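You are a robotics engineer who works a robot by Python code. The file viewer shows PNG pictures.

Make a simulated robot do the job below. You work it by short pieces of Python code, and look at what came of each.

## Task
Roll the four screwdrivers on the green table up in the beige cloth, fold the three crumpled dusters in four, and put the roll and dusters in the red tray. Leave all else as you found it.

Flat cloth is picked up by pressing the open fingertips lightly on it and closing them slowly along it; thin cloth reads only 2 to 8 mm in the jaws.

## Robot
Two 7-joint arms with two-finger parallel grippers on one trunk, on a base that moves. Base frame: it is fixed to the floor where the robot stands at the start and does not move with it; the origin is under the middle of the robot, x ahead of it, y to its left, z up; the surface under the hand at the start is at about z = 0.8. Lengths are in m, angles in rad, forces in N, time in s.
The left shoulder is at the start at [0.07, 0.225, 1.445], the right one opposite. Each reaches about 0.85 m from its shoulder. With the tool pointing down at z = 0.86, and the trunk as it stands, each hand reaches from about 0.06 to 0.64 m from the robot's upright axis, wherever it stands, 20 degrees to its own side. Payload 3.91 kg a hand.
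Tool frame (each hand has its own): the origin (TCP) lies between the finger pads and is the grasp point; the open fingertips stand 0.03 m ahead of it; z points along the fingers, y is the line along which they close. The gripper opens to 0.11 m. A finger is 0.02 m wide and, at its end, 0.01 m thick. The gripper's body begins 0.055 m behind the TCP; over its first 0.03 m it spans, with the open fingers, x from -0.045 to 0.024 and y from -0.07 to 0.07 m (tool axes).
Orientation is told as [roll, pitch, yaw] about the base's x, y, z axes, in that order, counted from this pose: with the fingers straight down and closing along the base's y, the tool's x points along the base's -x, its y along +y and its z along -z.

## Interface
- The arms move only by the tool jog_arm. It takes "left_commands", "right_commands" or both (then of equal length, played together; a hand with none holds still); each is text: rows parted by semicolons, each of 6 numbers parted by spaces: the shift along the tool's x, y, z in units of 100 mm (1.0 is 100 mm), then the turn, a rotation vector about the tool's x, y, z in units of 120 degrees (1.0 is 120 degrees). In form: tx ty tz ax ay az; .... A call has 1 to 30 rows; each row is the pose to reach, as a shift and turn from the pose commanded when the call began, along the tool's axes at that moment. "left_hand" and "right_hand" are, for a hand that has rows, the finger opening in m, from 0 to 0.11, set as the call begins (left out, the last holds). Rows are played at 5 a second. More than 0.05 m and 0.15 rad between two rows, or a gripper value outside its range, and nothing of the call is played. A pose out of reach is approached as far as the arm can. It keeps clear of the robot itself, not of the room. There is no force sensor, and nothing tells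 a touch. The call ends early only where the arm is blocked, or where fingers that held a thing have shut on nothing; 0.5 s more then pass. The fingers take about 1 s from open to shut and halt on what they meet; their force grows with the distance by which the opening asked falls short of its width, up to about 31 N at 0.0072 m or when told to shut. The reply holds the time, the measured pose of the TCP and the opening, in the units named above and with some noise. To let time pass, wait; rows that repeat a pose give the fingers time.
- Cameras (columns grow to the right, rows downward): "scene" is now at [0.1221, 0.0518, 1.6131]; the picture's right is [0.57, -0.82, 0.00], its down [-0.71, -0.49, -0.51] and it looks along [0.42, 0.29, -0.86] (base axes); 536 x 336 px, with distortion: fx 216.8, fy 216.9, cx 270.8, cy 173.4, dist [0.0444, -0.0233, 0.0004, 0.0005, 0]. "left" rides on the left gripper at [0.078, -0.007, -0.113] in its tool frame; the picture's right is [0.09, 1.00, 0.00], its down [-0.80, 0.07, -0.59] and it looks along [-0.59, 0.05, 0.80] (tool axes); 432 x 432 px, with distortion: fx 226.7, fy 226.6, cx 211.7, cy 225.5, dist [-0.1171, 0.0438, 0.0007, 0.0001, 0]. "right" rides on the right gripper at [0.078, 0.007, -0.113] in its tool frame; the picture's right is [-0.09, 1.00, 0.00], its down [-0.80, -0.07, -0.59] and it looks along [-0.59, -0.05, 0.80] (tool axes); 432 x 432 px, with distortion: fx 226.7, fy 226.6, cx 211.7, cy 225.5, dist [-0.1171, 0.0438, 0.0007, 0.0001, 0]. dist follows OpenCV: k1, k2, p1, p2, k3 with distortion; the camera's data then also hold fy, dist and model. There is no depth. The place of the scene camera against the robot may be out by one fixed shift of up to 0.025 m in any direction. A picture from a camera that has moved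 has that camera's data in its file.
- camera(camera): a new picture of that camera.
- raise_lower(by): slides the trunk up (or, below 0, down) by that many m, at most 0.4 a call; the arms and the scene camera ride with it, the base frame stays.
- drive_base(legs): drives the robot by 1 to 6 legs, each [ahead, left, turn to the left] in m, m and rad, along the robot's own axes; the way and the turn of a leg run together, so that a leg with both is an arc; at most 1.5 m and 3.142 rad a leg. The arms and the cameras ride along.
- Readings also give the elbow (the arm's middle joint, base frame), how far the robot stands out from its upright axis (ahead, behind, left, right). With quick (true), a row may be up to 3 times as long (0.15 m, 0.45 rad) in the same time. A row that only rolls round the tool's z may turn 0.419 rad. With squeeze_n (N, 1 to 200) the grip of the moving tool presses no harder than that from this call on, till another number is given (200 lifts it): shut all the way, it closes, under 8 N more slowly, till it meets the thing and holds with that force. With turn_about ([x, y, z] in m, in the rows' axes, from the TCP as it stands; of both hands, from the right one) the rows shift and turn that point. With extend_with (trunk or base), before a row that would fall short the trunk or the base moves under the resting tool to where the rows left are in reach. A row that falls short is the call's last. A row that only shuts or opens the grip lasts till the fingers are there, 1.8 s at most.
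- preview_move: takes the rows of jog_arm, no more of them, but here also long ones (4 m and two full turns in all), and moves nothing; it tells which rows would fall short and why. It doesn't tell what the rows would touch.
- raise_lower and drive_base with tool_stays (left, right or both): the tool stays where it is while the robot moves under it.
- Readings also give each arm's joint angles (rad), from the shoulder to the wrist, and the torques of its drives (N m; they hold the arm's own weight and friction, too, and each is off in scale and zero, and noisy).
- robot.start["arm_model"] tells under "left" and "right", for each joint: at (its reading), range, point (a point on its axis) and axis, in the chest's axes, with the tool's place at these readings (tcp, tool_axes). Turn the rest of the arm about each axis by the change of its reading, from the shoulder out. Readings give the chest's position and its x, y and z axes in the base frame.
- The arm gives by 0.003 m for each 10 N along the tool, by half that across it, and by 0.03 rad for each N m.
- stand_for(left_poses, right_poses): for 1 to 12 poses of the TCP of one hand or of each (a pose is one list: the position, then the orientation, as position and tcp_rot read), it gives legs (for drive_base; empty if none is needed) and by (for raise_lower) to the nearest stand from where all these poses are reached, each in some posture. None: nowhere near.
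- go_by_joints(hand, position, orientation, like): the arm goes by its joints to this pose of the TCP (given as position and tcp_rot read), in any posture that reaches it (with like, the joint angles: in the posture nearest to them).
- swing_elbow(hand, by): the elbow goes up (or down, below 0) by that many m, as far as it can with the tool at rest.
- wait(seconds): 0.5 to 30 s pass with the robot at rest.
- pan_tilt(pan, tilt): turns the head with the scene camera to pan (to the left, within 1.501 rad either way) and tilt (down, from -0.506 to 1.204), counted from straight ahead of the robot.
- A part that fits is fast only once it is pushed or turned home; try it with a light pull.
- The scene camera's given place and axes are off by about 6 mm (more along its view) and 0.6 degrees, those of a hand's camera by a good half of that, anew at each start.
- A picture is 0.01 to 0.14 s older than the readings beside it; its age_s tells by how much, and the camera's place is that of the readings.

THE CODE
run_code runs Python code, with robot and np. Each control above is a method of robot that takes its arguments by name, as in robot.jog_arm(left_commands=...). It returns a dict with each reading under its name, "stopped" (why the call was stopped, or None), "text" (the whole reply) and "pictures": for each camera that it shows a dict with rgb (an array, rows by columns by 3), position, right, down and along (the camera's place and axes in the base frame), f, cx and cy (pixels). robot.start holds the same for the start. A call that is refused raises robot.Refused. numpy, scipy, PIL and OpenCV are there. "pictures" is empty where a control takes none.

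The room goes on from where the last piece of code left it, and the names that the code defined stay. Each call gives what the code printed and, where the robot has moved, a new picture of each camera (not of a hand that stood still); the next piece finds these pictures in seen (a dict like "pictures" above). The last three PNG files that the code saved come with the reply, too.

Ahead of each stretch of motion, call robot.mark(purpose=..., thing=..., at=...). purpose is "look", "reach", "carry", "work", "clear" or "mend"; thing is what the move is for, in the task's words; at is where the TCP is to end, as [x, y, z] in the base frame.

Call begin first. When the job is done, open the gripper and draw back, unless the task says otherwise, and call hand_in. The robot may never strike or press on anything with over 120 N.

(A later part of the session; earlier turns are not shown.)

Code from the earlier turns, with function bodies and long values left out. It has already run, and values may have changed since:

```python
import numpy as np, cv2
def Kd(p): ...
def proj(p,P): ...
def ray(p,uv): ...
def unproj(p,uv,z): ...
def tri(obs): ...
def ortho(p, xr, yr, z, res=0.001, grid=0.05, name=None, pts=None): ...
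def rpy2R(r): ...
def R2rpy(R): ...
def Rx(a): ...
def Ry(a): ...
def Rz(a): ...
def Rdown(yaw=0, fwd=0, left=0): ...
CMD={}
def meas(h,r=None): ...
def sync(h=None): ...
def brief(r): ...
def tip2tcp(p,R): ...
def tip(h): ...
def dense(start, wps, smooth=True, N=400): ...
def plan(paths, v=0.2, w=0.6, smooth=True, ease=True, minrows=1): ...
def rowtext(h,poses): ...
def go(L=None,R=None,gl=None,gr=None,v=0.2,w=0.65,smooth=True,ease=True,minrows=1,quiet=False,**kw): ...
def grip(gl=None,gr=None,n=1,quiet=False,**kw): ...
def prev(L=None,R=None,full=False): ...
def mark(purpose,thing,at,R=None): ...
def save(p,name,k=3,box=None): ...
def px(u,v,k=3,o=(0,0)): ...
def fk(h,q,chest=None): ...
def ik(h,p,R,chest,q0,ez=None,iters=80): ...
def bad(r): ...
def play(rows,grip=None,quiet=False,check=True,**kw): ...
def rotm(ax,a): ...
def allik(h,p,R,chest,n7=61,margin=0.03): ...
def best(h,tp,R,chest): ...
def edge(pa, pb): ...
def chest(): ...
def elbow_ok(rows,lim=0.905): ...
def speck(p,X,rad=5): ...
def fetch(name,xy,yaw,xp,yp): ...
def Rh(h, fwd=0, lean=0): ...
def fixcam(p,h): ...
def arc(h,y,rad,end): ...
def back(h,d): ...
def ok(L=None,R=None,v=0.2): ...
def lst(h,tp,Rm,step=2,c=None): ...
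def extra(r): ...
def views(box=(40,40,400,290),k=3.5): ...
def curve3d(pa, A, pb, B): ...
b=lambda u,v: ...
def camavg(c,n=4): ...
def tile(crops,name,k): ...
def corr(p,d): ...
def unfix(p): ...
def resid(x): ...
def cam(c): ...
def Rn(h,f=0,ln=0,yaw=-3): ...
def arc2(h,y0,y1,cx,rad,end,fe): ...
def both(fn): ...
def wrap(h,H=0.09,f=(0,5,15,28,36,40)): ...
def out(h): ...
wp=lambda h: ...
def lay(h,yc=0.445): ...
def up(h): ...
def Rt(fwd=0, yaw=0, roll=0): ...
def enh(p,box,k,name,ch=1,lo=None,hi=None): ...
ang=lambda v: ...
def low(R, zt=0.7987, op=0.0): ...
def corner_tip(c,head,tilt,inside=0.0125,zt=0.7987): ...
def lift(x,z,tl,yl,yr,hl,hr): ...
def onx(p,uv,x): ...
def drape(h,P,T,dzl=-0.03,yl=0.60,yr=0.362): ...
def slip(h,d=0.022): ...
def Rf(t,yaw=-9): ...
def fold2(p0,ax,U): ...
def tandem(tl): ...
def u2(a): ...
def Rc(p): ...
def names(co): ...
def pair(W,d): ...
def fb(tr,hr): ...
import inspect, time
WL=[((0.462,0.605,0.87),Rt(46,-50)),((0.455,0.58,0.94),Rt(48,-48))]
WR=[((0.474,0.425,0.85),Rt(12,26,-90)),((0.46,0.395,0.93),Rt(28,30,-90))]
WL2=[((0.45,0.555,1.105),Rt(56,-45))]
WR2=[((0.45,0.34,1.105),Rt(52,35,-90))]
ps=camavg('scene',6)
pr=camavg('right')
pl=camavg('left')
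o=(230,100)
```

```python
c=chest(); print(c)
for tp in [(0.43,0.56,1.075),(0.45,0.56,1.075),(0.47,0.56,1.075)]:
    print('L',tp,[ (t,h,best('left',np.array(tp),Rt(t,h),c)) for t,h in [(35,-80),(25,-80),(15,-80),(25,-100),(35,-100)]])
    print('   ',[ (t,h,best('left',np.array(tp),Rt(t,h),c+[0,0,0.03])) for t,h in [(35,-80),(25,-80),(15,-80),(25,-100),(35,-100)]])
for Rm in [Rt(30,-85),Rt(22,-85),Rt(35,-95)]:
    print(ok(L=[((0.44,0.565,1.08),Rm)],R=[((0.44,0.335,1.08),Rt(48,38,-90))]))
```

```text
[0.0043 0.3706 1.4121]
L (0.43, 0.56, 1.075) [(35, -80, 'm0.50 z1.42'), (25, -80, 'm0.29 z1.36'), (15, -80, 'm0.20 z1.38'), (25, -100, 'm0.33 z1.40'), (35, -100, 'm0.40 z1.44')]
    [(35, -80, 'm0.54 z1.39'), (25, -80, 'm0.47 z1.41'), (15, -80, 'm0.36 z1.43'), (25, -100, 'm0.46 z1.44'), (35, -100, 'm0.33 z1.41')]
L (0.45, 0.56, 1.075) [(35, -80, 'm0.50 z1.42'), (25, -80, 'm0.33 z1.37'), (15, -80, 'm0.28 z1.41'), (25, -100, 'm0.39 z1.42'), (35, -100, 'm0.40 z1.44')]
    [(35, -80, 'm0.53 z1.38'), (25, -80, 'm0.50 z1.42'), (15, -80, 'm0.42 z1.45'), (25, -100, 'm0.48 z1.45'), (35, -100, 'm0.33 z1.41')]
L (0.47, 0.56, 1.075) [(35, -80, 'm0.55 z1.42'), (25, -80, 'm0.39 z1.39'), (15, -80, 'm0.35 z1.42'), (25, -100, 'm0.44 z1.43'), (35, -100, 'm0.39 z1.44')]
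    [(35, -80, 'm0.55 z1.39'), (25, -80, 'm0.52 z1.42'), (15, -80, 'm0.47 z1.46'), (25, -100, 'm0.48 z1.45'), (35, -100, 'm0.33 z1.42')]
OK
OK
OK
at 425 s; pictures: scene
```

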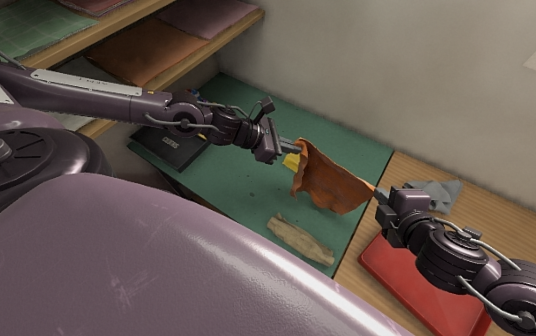

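```python
WL=[((0.435,0.565,1.082),Rt(22,-85))]; WR=[((0.435,0.335,1.078),Rt(46,40,-90))]
print(elbow_ok(plan({'left':WL})['left'][::2]))
mark('work','orange duster',WR[-1][0],WR[-1][1])
r=go(L=WL,R=WR,v=0.1,w=0.5)
time.sleep(1.2)
ps=camavg('scene',6); enh(ps,(260,110,400,240),7,'a.png'); pr=camavg('right'); save(pr,'b.png',2); pl=camavg('left'); save(pl,'c.png',2)
```

```text
0.8929854667564922
t 427.9 stopped: None
  left [0.4345, 0.577, 1.1096] [0.1, 22.2, 95.0] open 0.0021 err mm [0.5, 0.8, -0.2] elbow [0.21, 0.861, 1.415] q [1.623, 1.15, -1.822, 1.983, -1.066, 0.175, -2.215]
  right [0.4175, 0.3201, 1.0988] [-46.1, -0.3, 130.1] open 0.0009 err mm [-1.0, -1.0, -0.0] elbow [0.21, -0.101, 1.311] q [0.927, 1.025, -1.471, 2.29, -0.435, -0.719, -0.113]
at 429 s; pictures: scene, right, left, a.png, b.png, c.png
```

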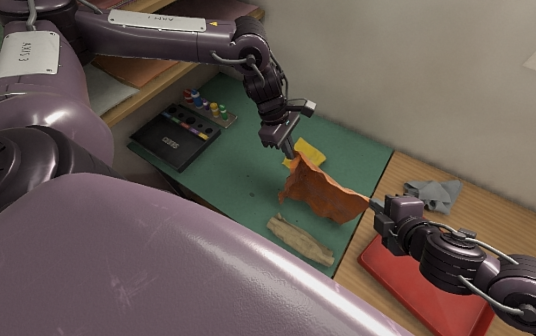

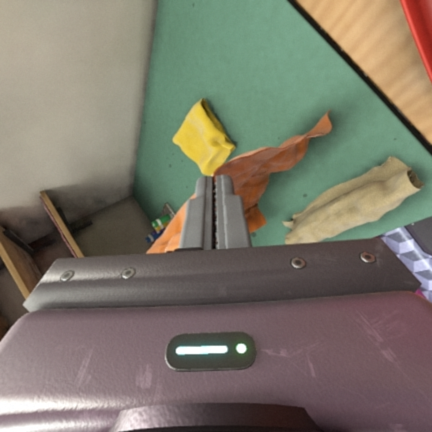

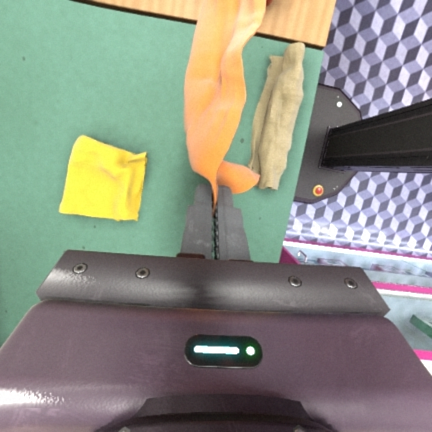

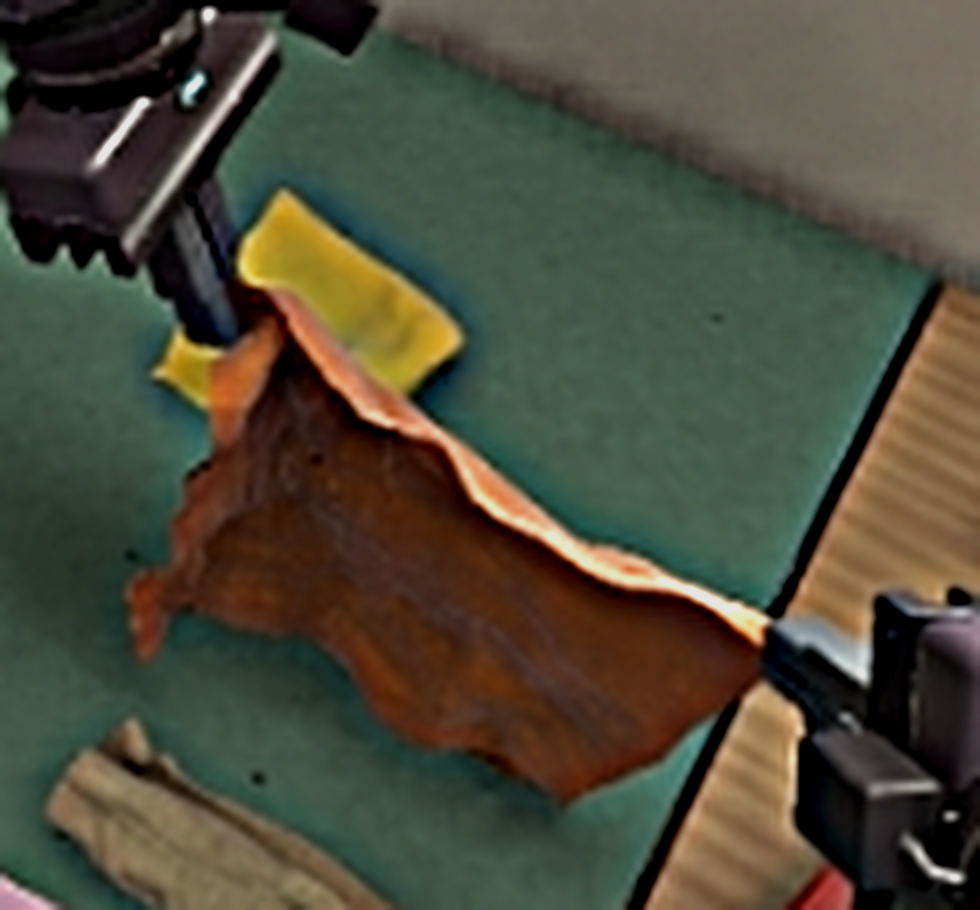

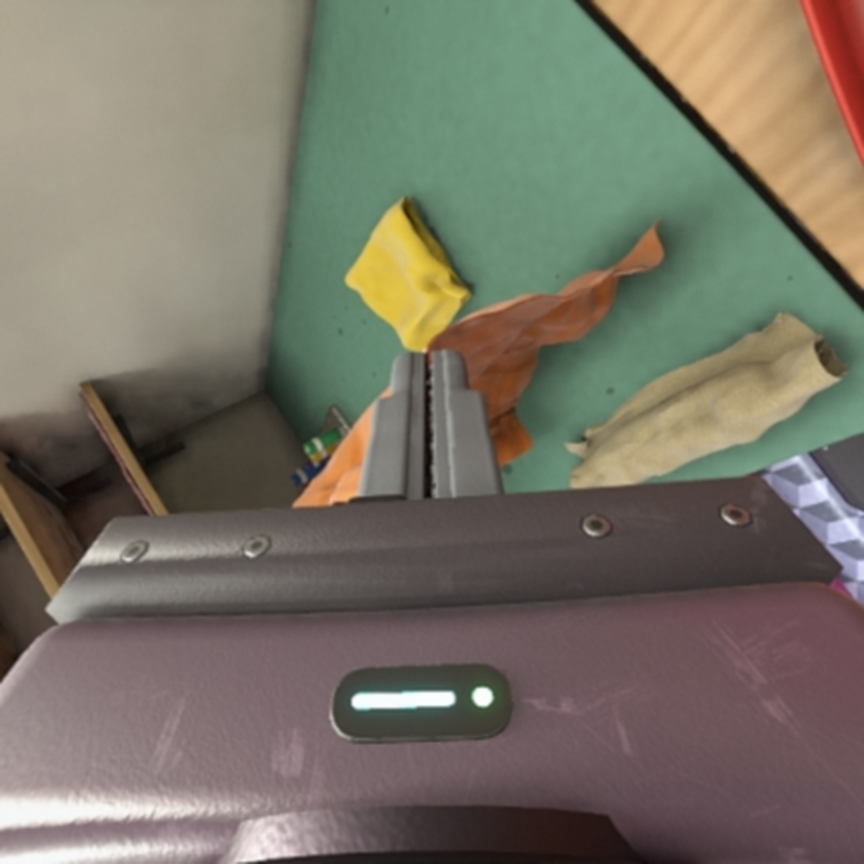

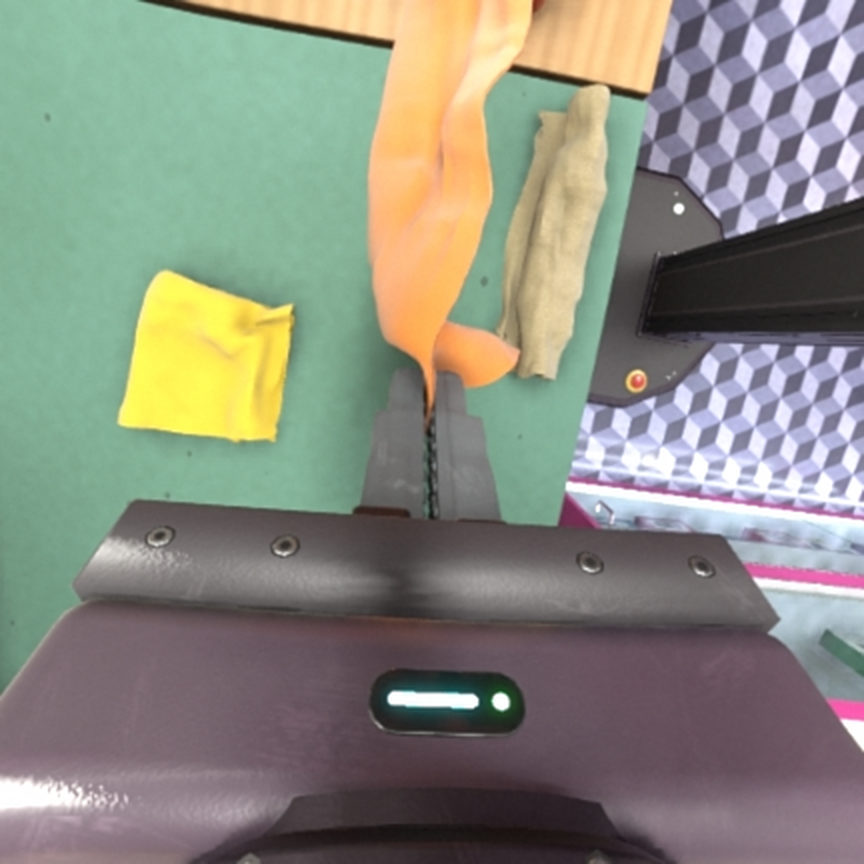

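```python
def P2(x,z,yl,yr,RL,RR,dzl=0.0): return ((x,yl,z+dzl),RL),((x,yr,z),RR)
S=[P2(0.398,1.062,0.575,0.338,Rt(24,-85),Rt(42,42,-90),0.002),
   P2(0.408,1.032,0.575,0.336,Rt(22,-85),Rt(38,42,-90)),
   P2(0.455,0.998,0.568,0.328,Rt(22,-80),Rt(34,40,-90)),
   P2(0.505,0.962,0.563,0.323,Rt(24,-72),Rt(30,38,-90)),
   P2(0.545,0.935,0.56,0.32,Rt(26,-65),Rt(28,36,-90))]
WL=[s[0] for s in S]; WR=[s[1] for s in S]
print(ok(L=WL,R=WR), elbow_ok(plan({'left':WL})['left'][::2]))
mark('work','orange duster',WR[-1][0],WR[-1][1])
r=go(L=WL,R=WR,v=0.075,w=0.5)
ps=camavg('scene',6); enh(ps,(250,130,400,260),7,'a.png'); pr=camavg('right'); save(pr,'b.png',2); pl=camavg('left'); save(pl,'c.png',2)
```

```text
OK 0.8619813619098506
t 433.1 stopped: None
  left [0.5397, 0.5718, 0.9622] [0.3, 26.0, 115.1] open 0.0021 err mm [0.3, -0.1, 0.2] elbow [0.275, 0.805, 1.348] q [1.295, 0.838, -1.868, 1.436, -0.66, 0.12, -2.112]
  right [0.533, 0.3105, 0.9612] [-28.3, -0.2, 126.1] open 0.0009 err mm [-0.6, -1.2, -0.3] elbow [0.283, -0.01, 1.267] q [0.965, 0.609, -1.468, 1.548, -0.717, -0.517, -0.063]
at 434 s; pictures: scene, right, left, a.png, b.png, c.png
```

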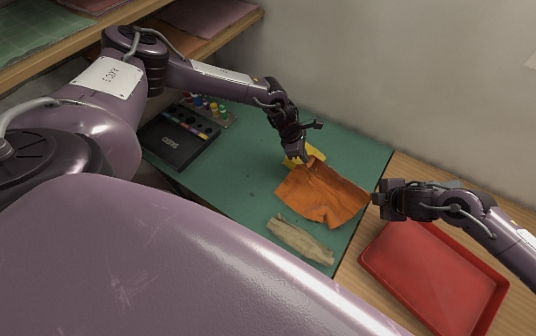

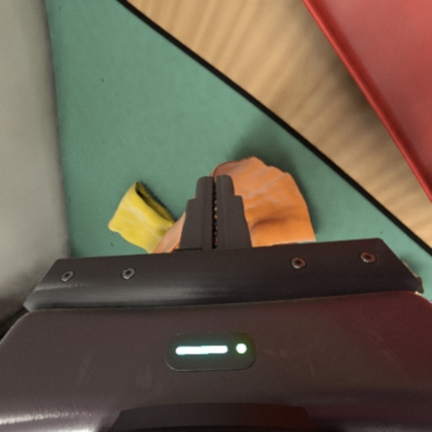

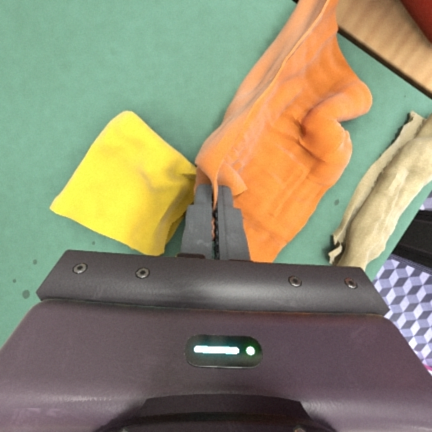

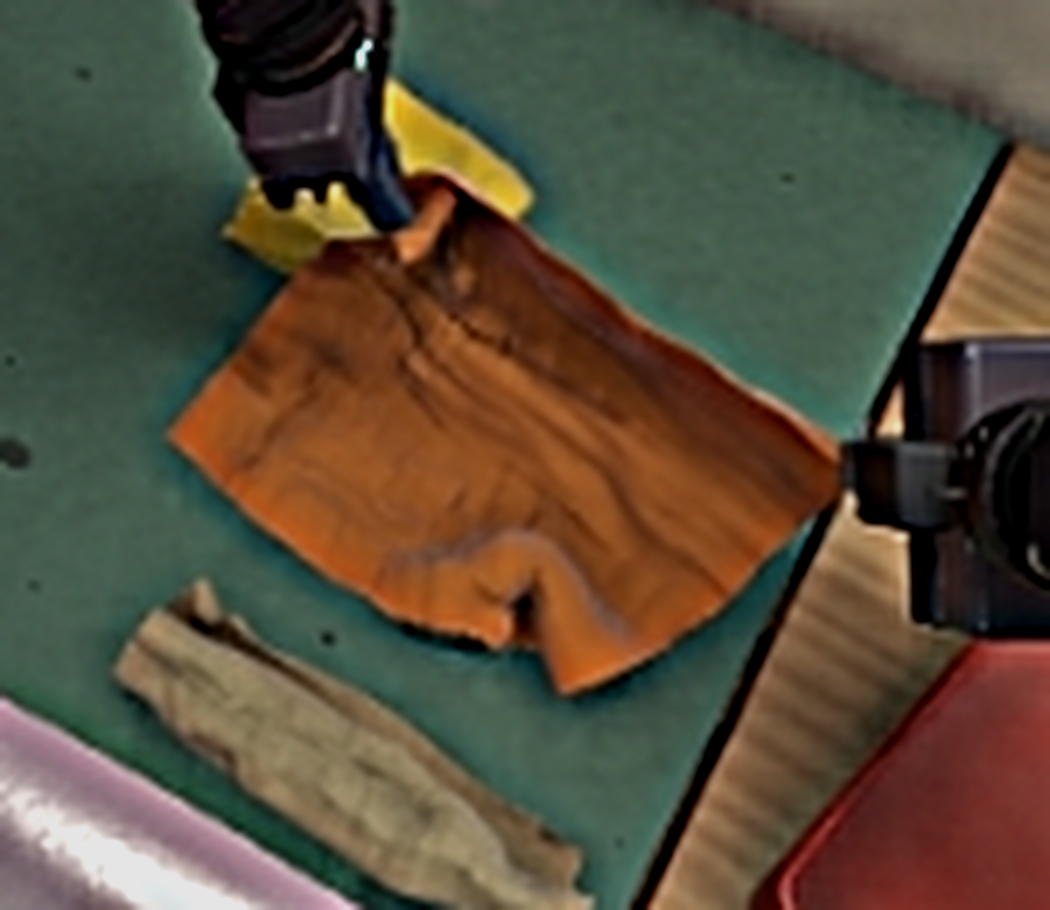

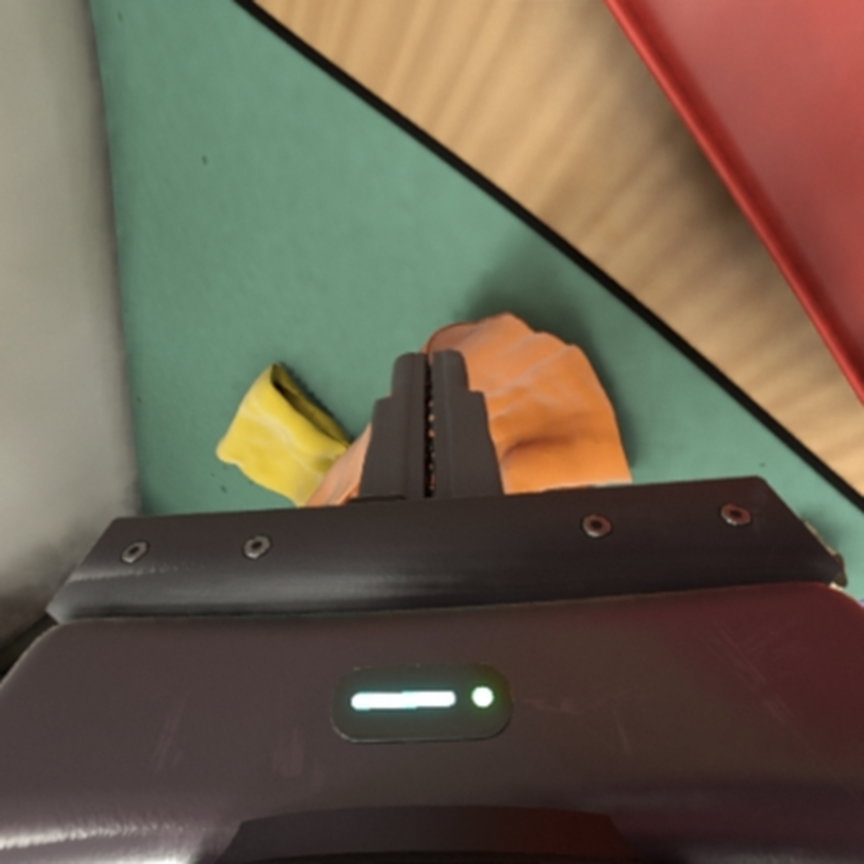

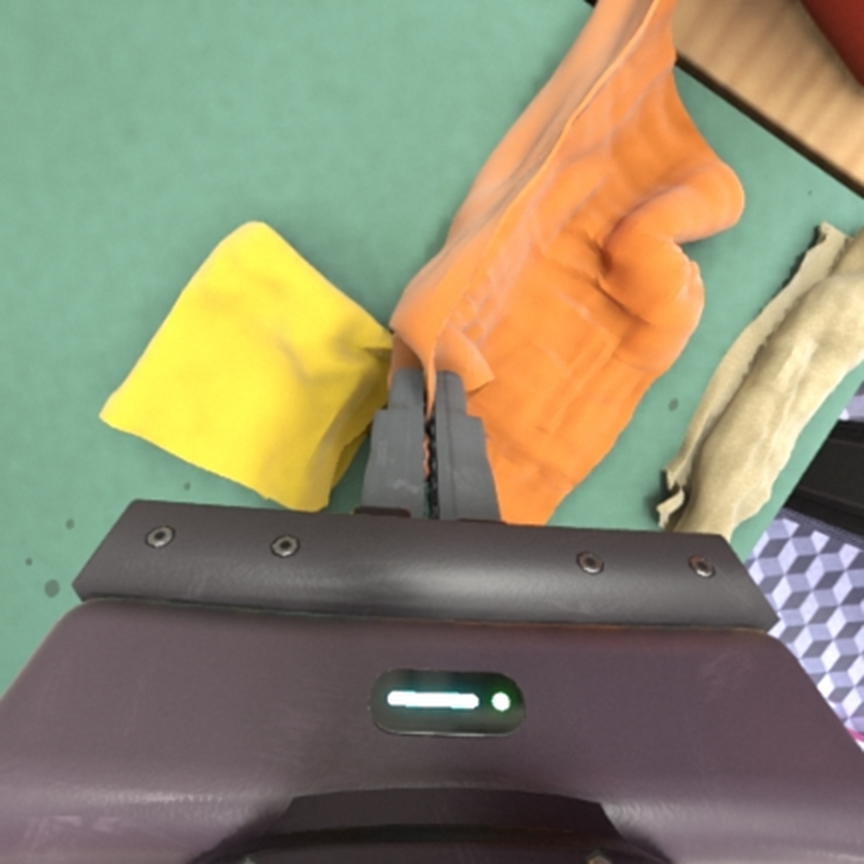

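```python
ortho(ps,(0.28,0.75),(0.2,0.72),0.803,res=0.0005,name='a.png')
ortho(pl,(0.28,0.75),(0.2,0.72),0.803,res=0.0005,name='b.png')
for tp in [(0.63,0.33,0.97),(0.66,0.33,0.95)]: print([best('right',np.array(tp),Rt(t,32,-90),chest()) for t in (25,35,45)])
```

```text
['m0.67 z1.35', 'm0.85 z1.29', 'm0.98 z1.28']
['m0.65 z1.31', 'm0.81 z1.27', 'm0.89 z1.25']
at 434 s; pictures: a.png, b.png
```

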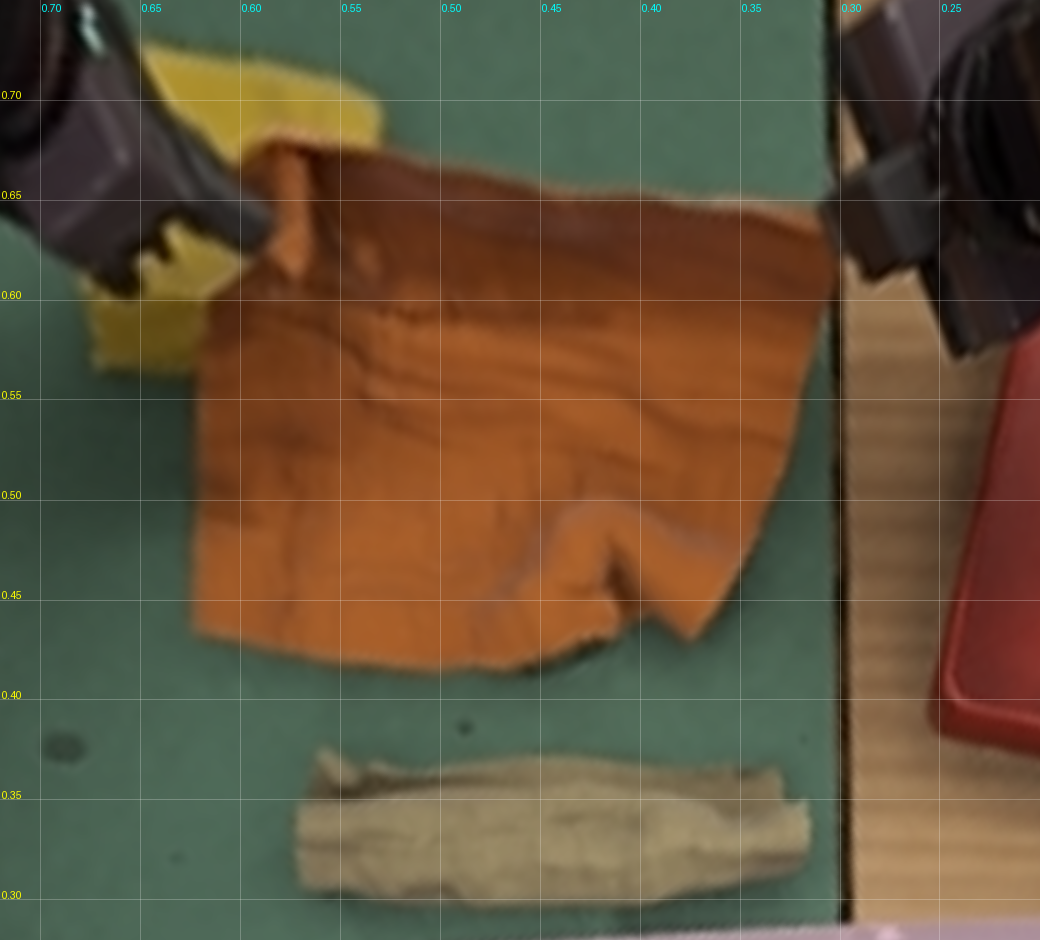

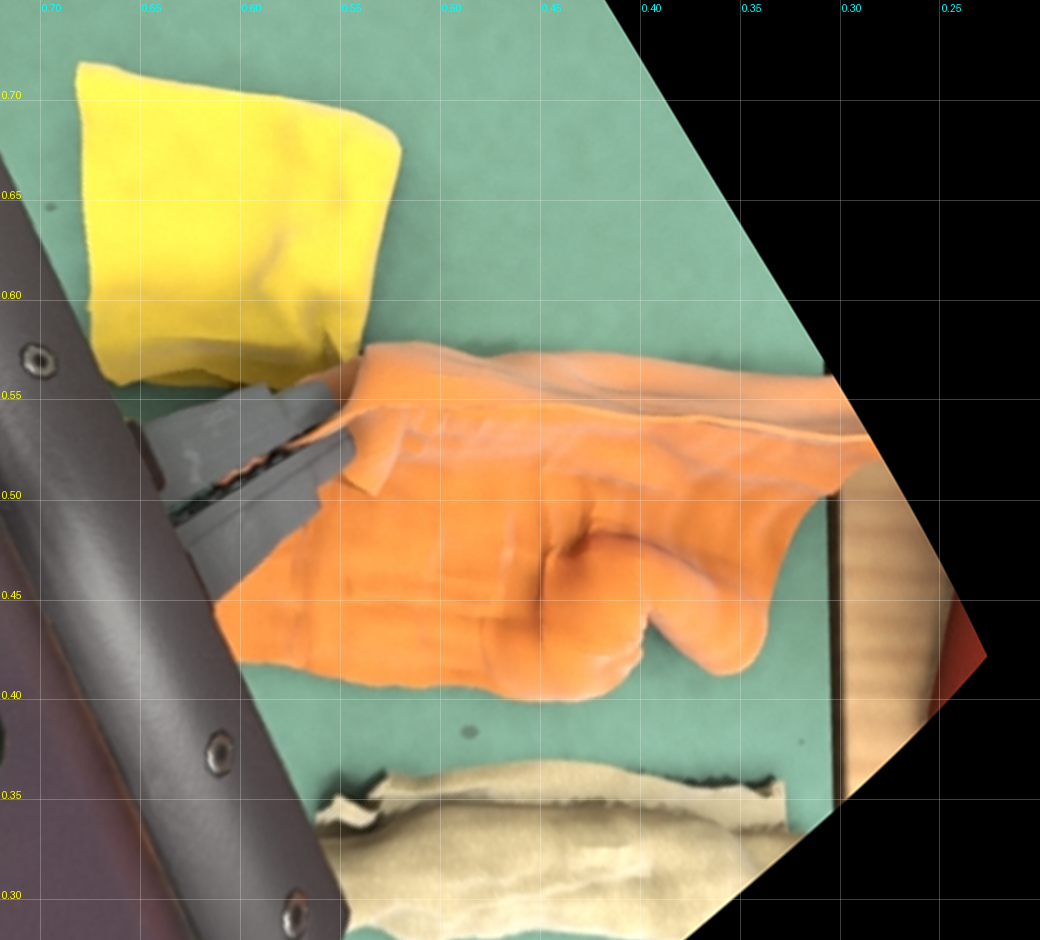

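```python
WL=[((0.565,0.552,0.965),Rt(27,-62)),((0.585,0.54,0.97),Rt(29,-58))]
WR=[((0.58,0.312,0.975),Rt(31,34,-90)),((0.625,0.303,0.98),Rt(35,32,-90))]
print(ok(L=WL,R=WR))
mark('mend','orange duster tucked corner',WR[-1][0],WR[-1][1])
r=go(L=WL,R=WR,v=0.08,w=0.5)
ps=camavg('scene',6); enh(ps,(250,130,400,260),7,'a.png'); pl=camavg('left'); save(pl,'c.png',2)
ortho(ps,(0.28,0.75),(0.2,0.72),0.803,res=0.0005,name='b.png')
```

```text
OK
t 435.7 stopped: None
  left [0.578, 0.5517, 0.9959] [0.2, 29.0, 121.7] open 0.0021 err mm [0.7, -0.6, -0.3] elbow [0.284, 0.797, 1.352] q [1.318, 0.799, -1.798, 1.41, -0.675, 0.098, -1.988]
  right [0.61, 0.2924, 1.0041] [-34.9, -0.2, 121.9] open 0.0009 err mm [-0.4, -1.5, -0.5] elbow [0.295, -0.009, 1.284] q [1.04, 0.602, -1.419, 1.429, -0.668, -0.433, -0.091]
at 436 s; pictures: scene, right, left, a.png, c.png, b.png
```

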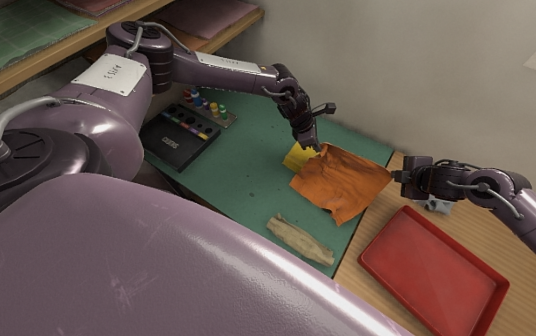

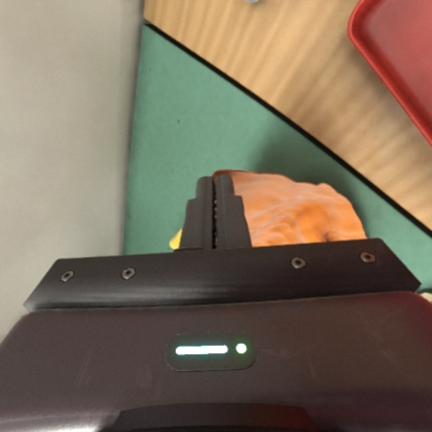

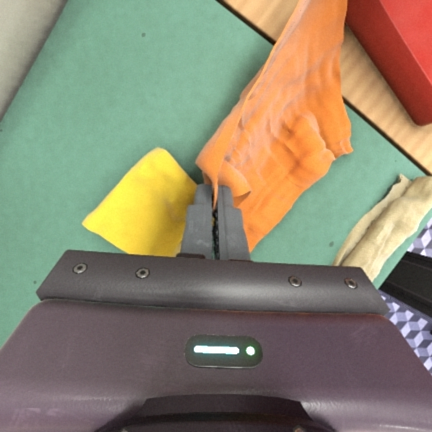

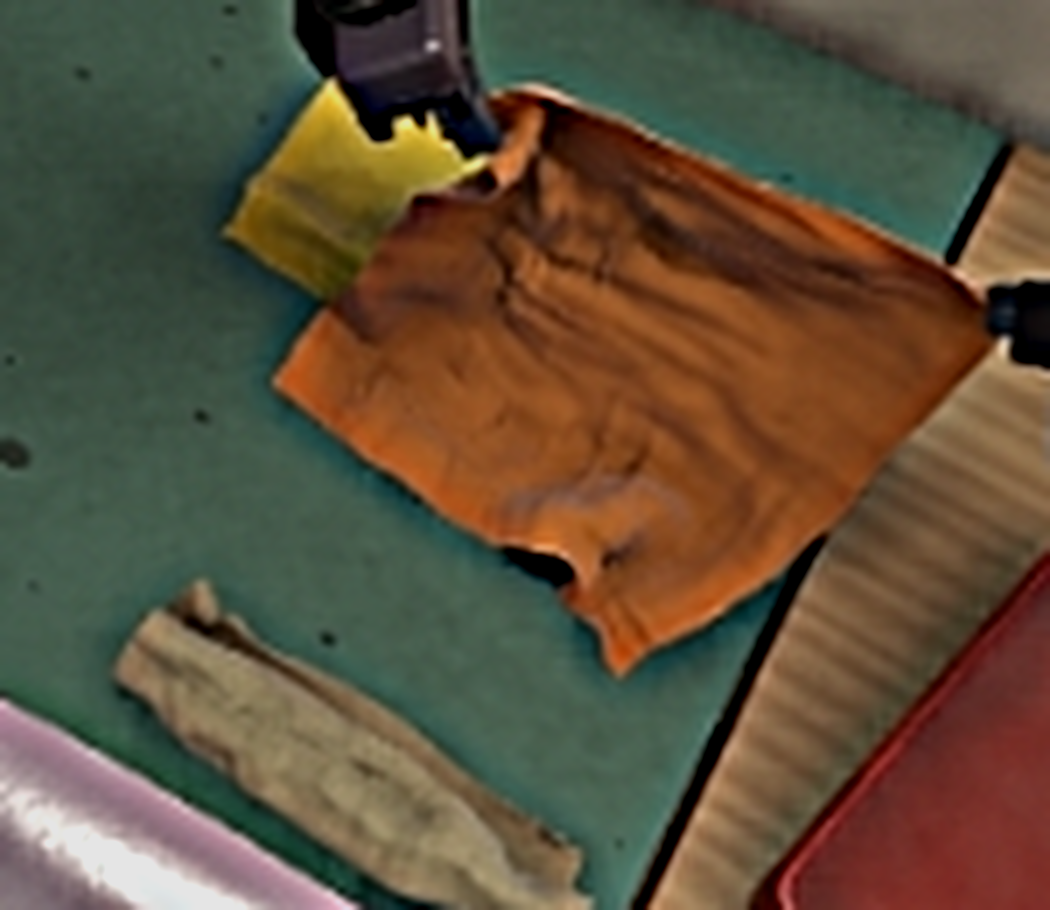

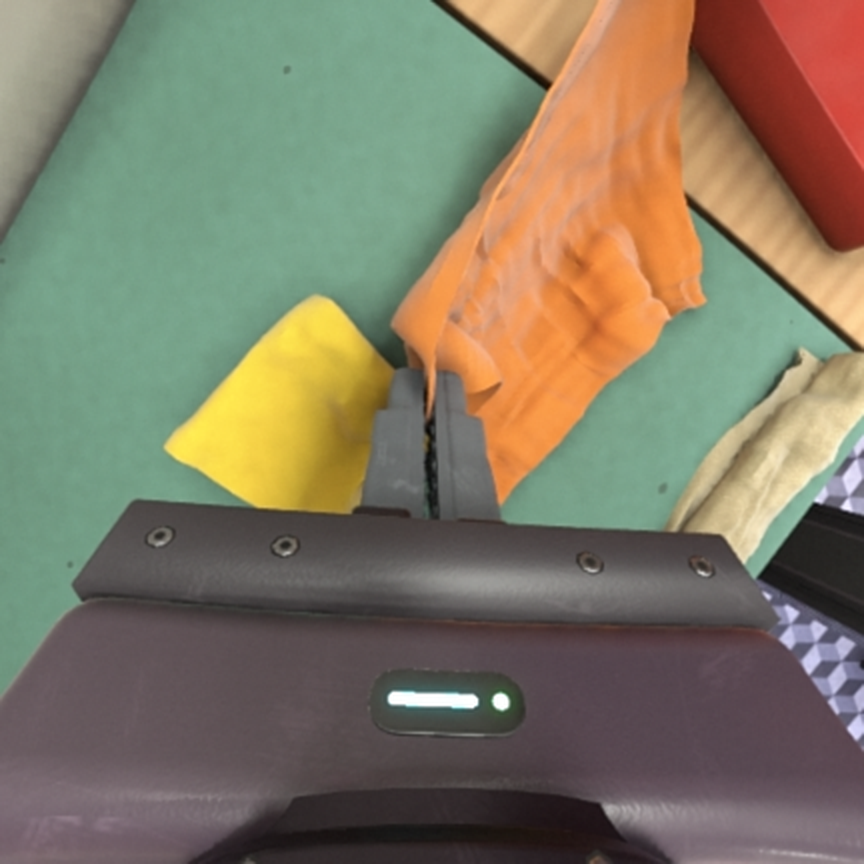

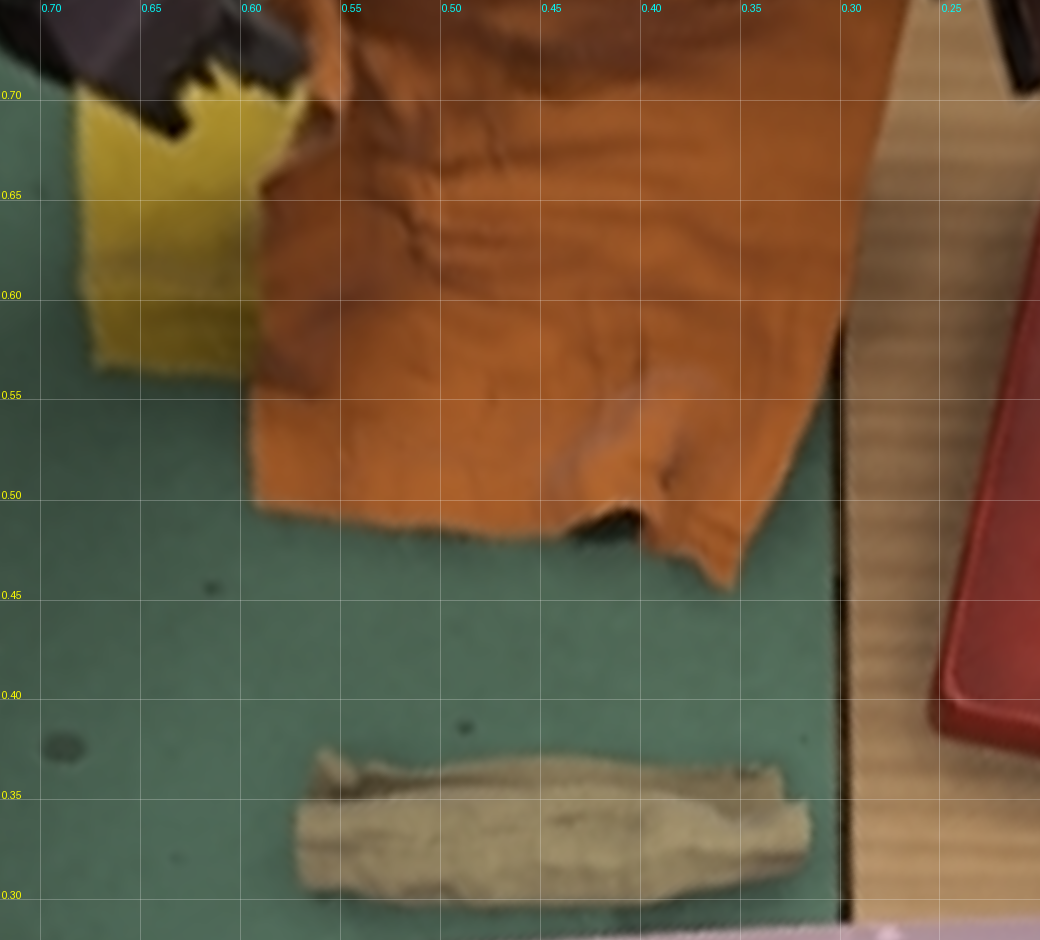

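```python
WL=[((0.612,0.548,0.928),Rt(30,-56)),((0.575,0.56,0.905),Rt(30,-55)),((0.535,0.568,0.87),Rt(30,-54)),((0.508,0.572,0.835),Rt(30,-52))]
WR=[((0.595,0.316,0.93),Rt(30,34,-90)),((0.545,0.333,0.905),Rt(25,36,-90)),((0.495,0.348,0.87),Rt(18,37,-90)),((0.463,0.357,0.835),Rt(12,38,-90))]
print(ok(L=WL,R=WR), [round(np.linalg.norm(np.array(a[0])-b[0]),3) for a,b in zip(WL,WR)])
mark('work','orange duster first fold',WR[-1][0],WR[-1][1])
r=go(L=WL,R=WR,v=0.08,w=0.5)
ps=camavg('scene',6); enh(ps,(250,130,400,260),7,'a.png'); pl=camavg('left'); save(pl,'c.png',2); pr=camavg('right'); save(pr,'b.png',2)
```

```text
OK [np.float64(0.233), np.float64(0.229), np.float64(0.224), np.float64(0.22)]
t 439.5 stopped: None
  left [0.4986, 0.5835, 0.8604] [0.1, 29.9, 127.9] open 0.0021 err mm [-0.2, -0.3, -0.6] elbow [0.249, 0.806, 1.293] q [1.016, 0.84, -1.881, 1.374, -0.309, 0.002, -2.035]
  right [0.4573, 0.3532, 0.8643] [-12.2, -0.1, 128.0] open 0.0009 err mm [-0.8, 0.0, -0.0] elbow [0.294, 0.067, 1.227] q [0.88, 0.33, -1.557, 1.281, -0.88, -0.571, 0.024]
at 439 s; pictures: scene, right, left, a.png, c.png, b.png
```

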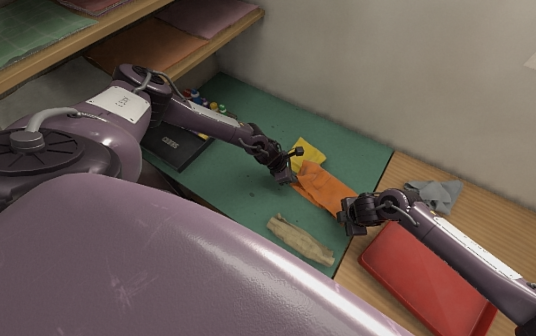

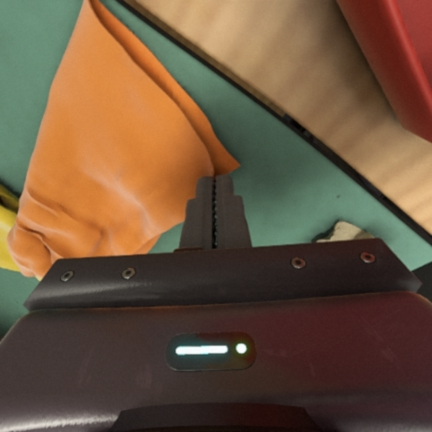

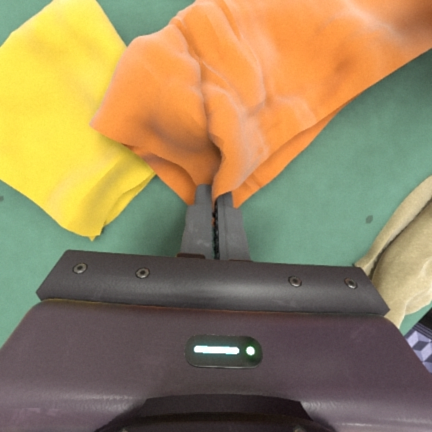

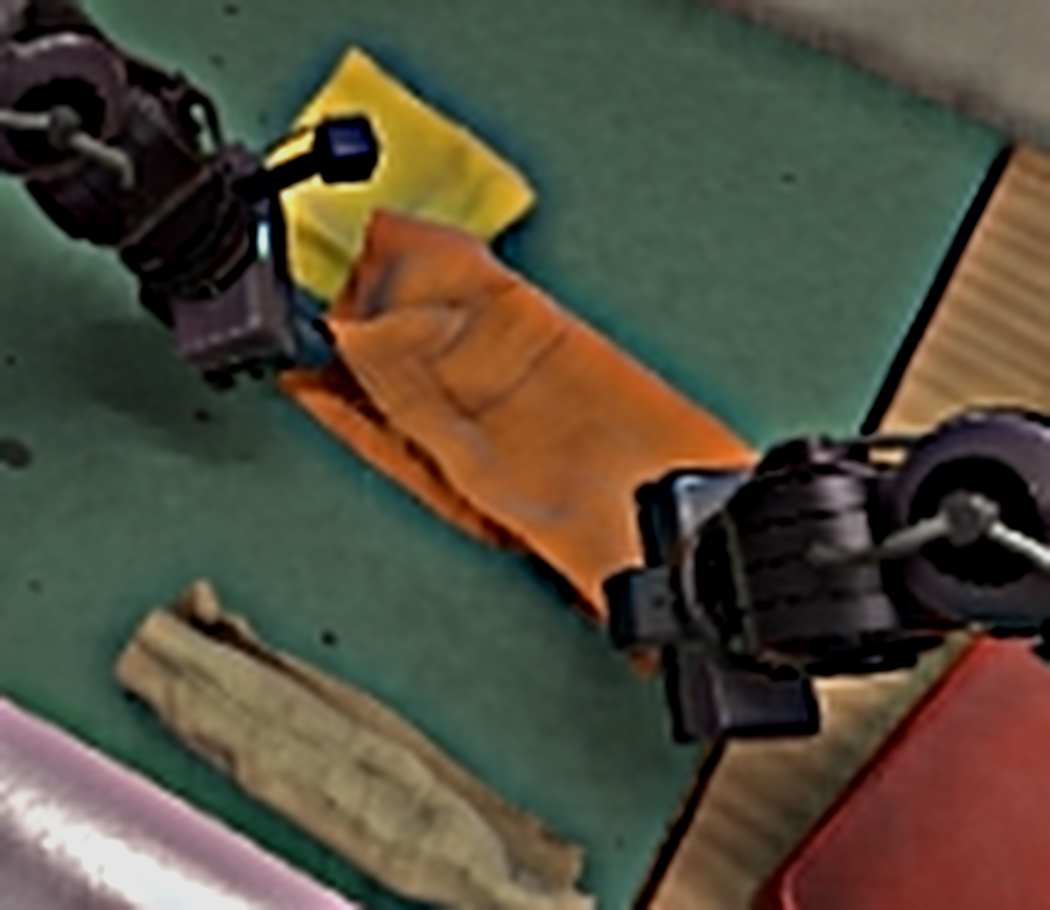

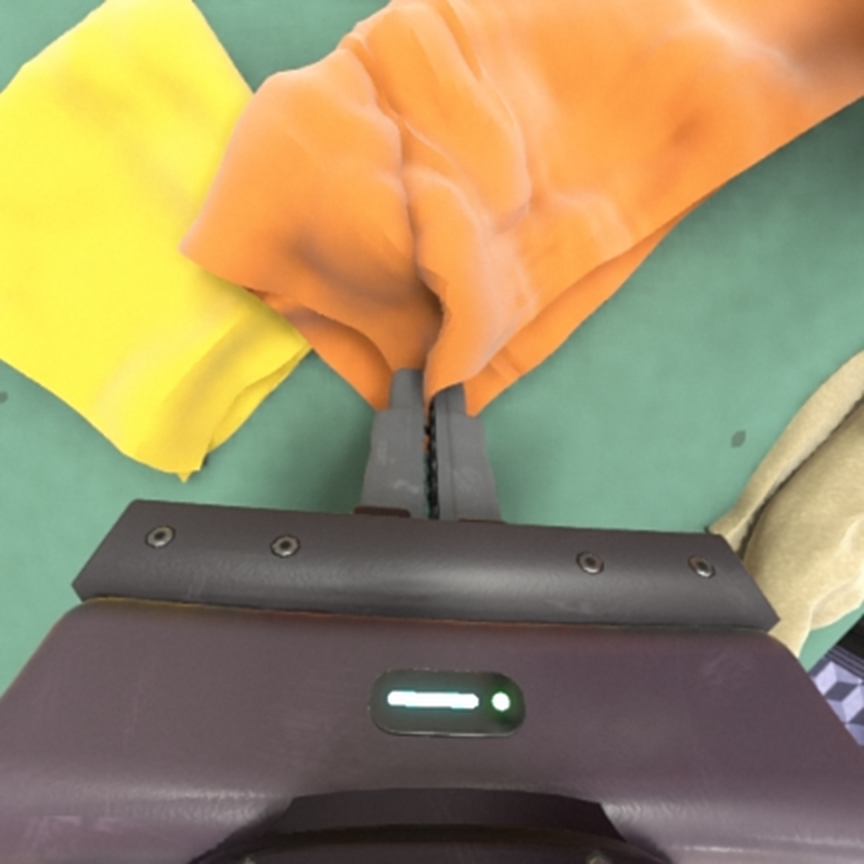

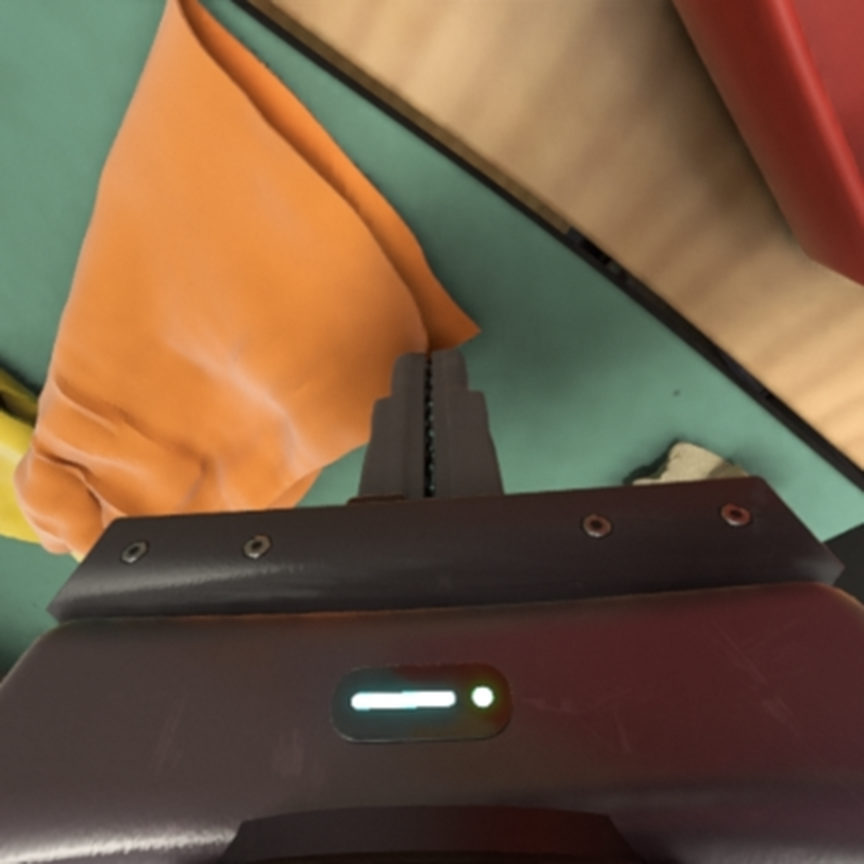

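```python
BR=unproj(pr,[px(481,330,2)],0.802)[0]; print(BR, unproj(ps,[px(278,380,7,(250,130))],0.802))
tR=BR+0.008*u2(35); tR[2]=0.809
tL=np.array([0.499,0.584,0.813])
WL=[(tL,Rt(30,-52))]; WR=[(tR,Rt(10,38,-90))]
mark('work','orange duster first fold',tR,WR[-1][1])
r=go(L=WL,R=WR,v=0.05,minrows=3,quiet=True)
r=grip(gl=0.02,gr=0.016,n=1,quiet=True)
pl=camavg('left'); save(pl,'c.png',2); pr=camavg('right'); save(pr,'b.png',2); brief(r)
```

```text
[0.4547497  0.34541653 0.802     ] [[0.50038958 0.59122956 0.802     ]]
t 442.0 stopped: None
  left [0.4904, 0.596, 0.8384] [0.3, 29.9, 127.9] open 0.02 err mm [0.6, 0.2, -0.6] elbow [0.245, 0.803, 1.283] q [0.969, 0.826, -1.89, 1.309, -0.26, 0.038, -2.061]
  right [0.4563, 0.3473, 0.8385] [-10.2, -0.1, 127.8] open 0.0161 err mm [-0.9, 0.5, -0.0] elbow [0.2919, 0.079, 1.219] q [0.857, 0.288, -1.574, 1.173, -0.855, -0.536, -0.021]
at 442 s; pictures: scene, right, left, c.png, b.png
```

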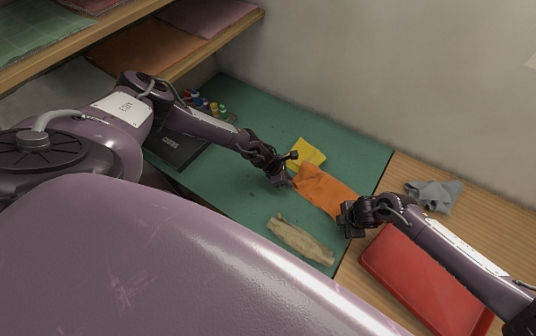

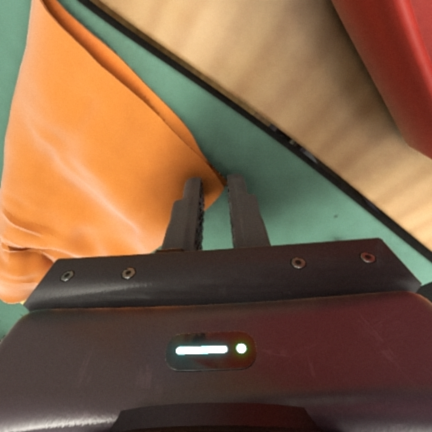

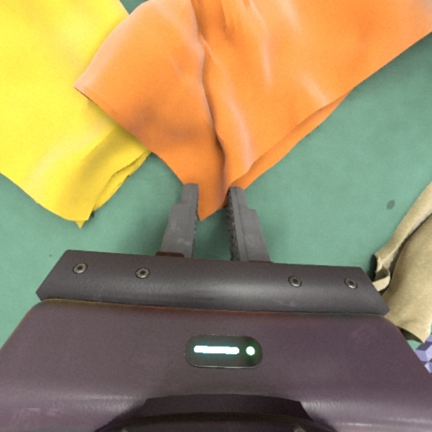

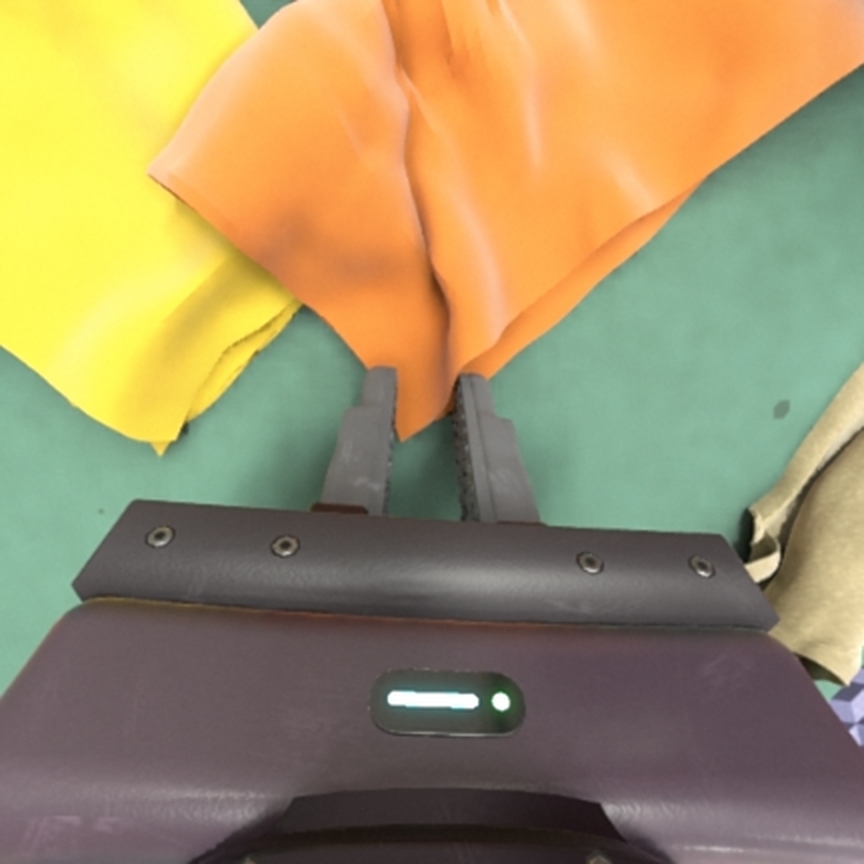

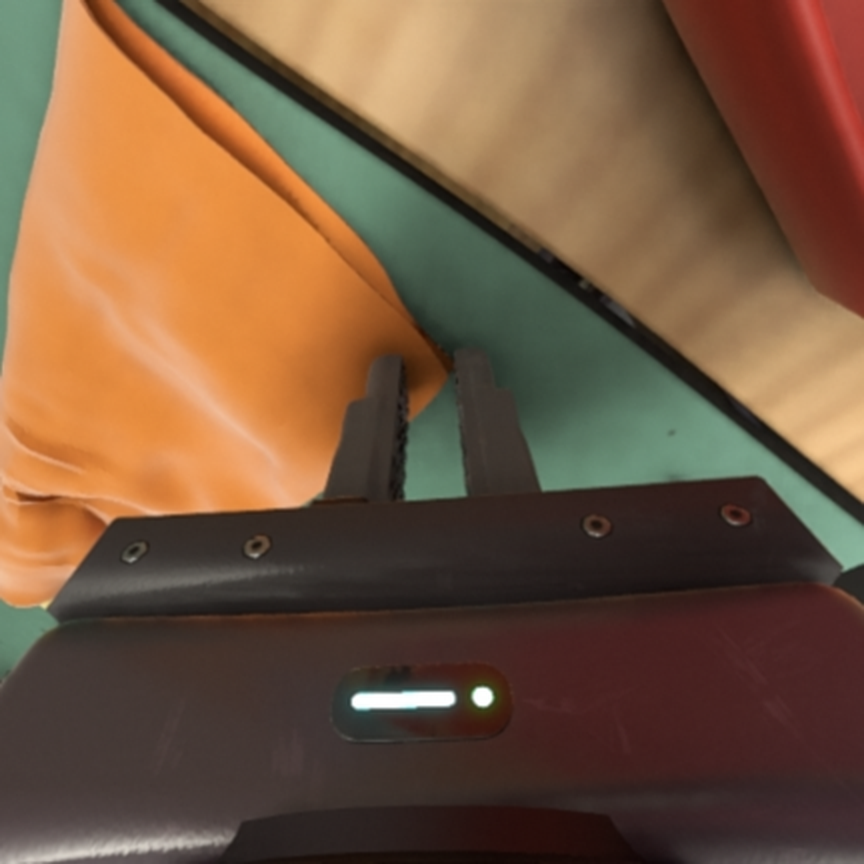

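```python
print(unproj(pr,[px(448,372,2),px(110,3,2),px(62,3,2),px(10,300,2)],0.806).round(3))
print(unproj(pr,[px(455,355,2),px(380,262,2),px(140,3,2),px(315,498,2)],0.802).round(3))
NR=np.array([0.455,0.347,0]); FR=np.array([0.588,0.315,0])
for cz in (1.41,1.38,1.35):
    c=chest().copy(); c[2]=cz
    print(cz,[best('left',NR+0.015*u2(35)+[0,0,0.7986],Rt(t,h),c) for t,h in [(-1,35),(-1,20),(5,35)]],
      [best('right',FR+0.02*u2(120)+[0,0,0.805],Rt(t,h),c) for t,h in [(36,102),(36,115),(25,115),(45,115)]])
```

```text
[[0.457 0.346 0.806]
 [0.585 0.312 0.806]
 [0.597 0.319 0.806]
 [0.616 0.426 0.806]]
[[0.458 0.341 0.802]
 [0.495 0.329 0.802]
 [0.581 0.308 0.802]
 [0.469 0.44  0.802]]
1.41 ['m0.37 z1.19', 'm0.36 z1.18', 'm0.40 z1.18'] ['   --   ', '   --   ', '   --   ', '   --   ']
1.38 ['m0.38 z1.15', 'm0.38 z1.15', 'm0.42 z1.14'] ['   --   ', '   --   ', '   --   ', '   --   ']
1.35 ['m0.38 z1.25', 'm0.39 z1.24', 'm0.39 z1.09'] ['m0.29 z1.21', '   --   ', 'm0.25 z1.17', '   --   ']
at 442 s; pictures: none, as the robot has not moved
```

```python
aL=NR+0.012*u2(35)+[0,0,0.925]; aR=FR+0.005*u2(120)+[0,-0.02,0.925]
WL=[(slip('left',0.018)+[0,0,0.008],CMD['left'][1]),((0.475,0.585,0.89),Rt(25,-40)),((0.46,0.48,0.93),Rt(12,0)),(aL,Rt(0,33))]
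WR=[(tip('right')+[-0.002,-0.002,0.018],CMD['right'][1]),((0.48,0.31,0.89),Rt(15,45,-70)),((0.55,0.28,0.93),Rt(28,75,-25)),(aR,Rt(36,100))]
print(ok(L=WL,R=WR), elbow_ok(plan({'left':WL})['left'][::2]))
```

```text
OK 0.8409976006710613
at 442 s; pictures: scene
```

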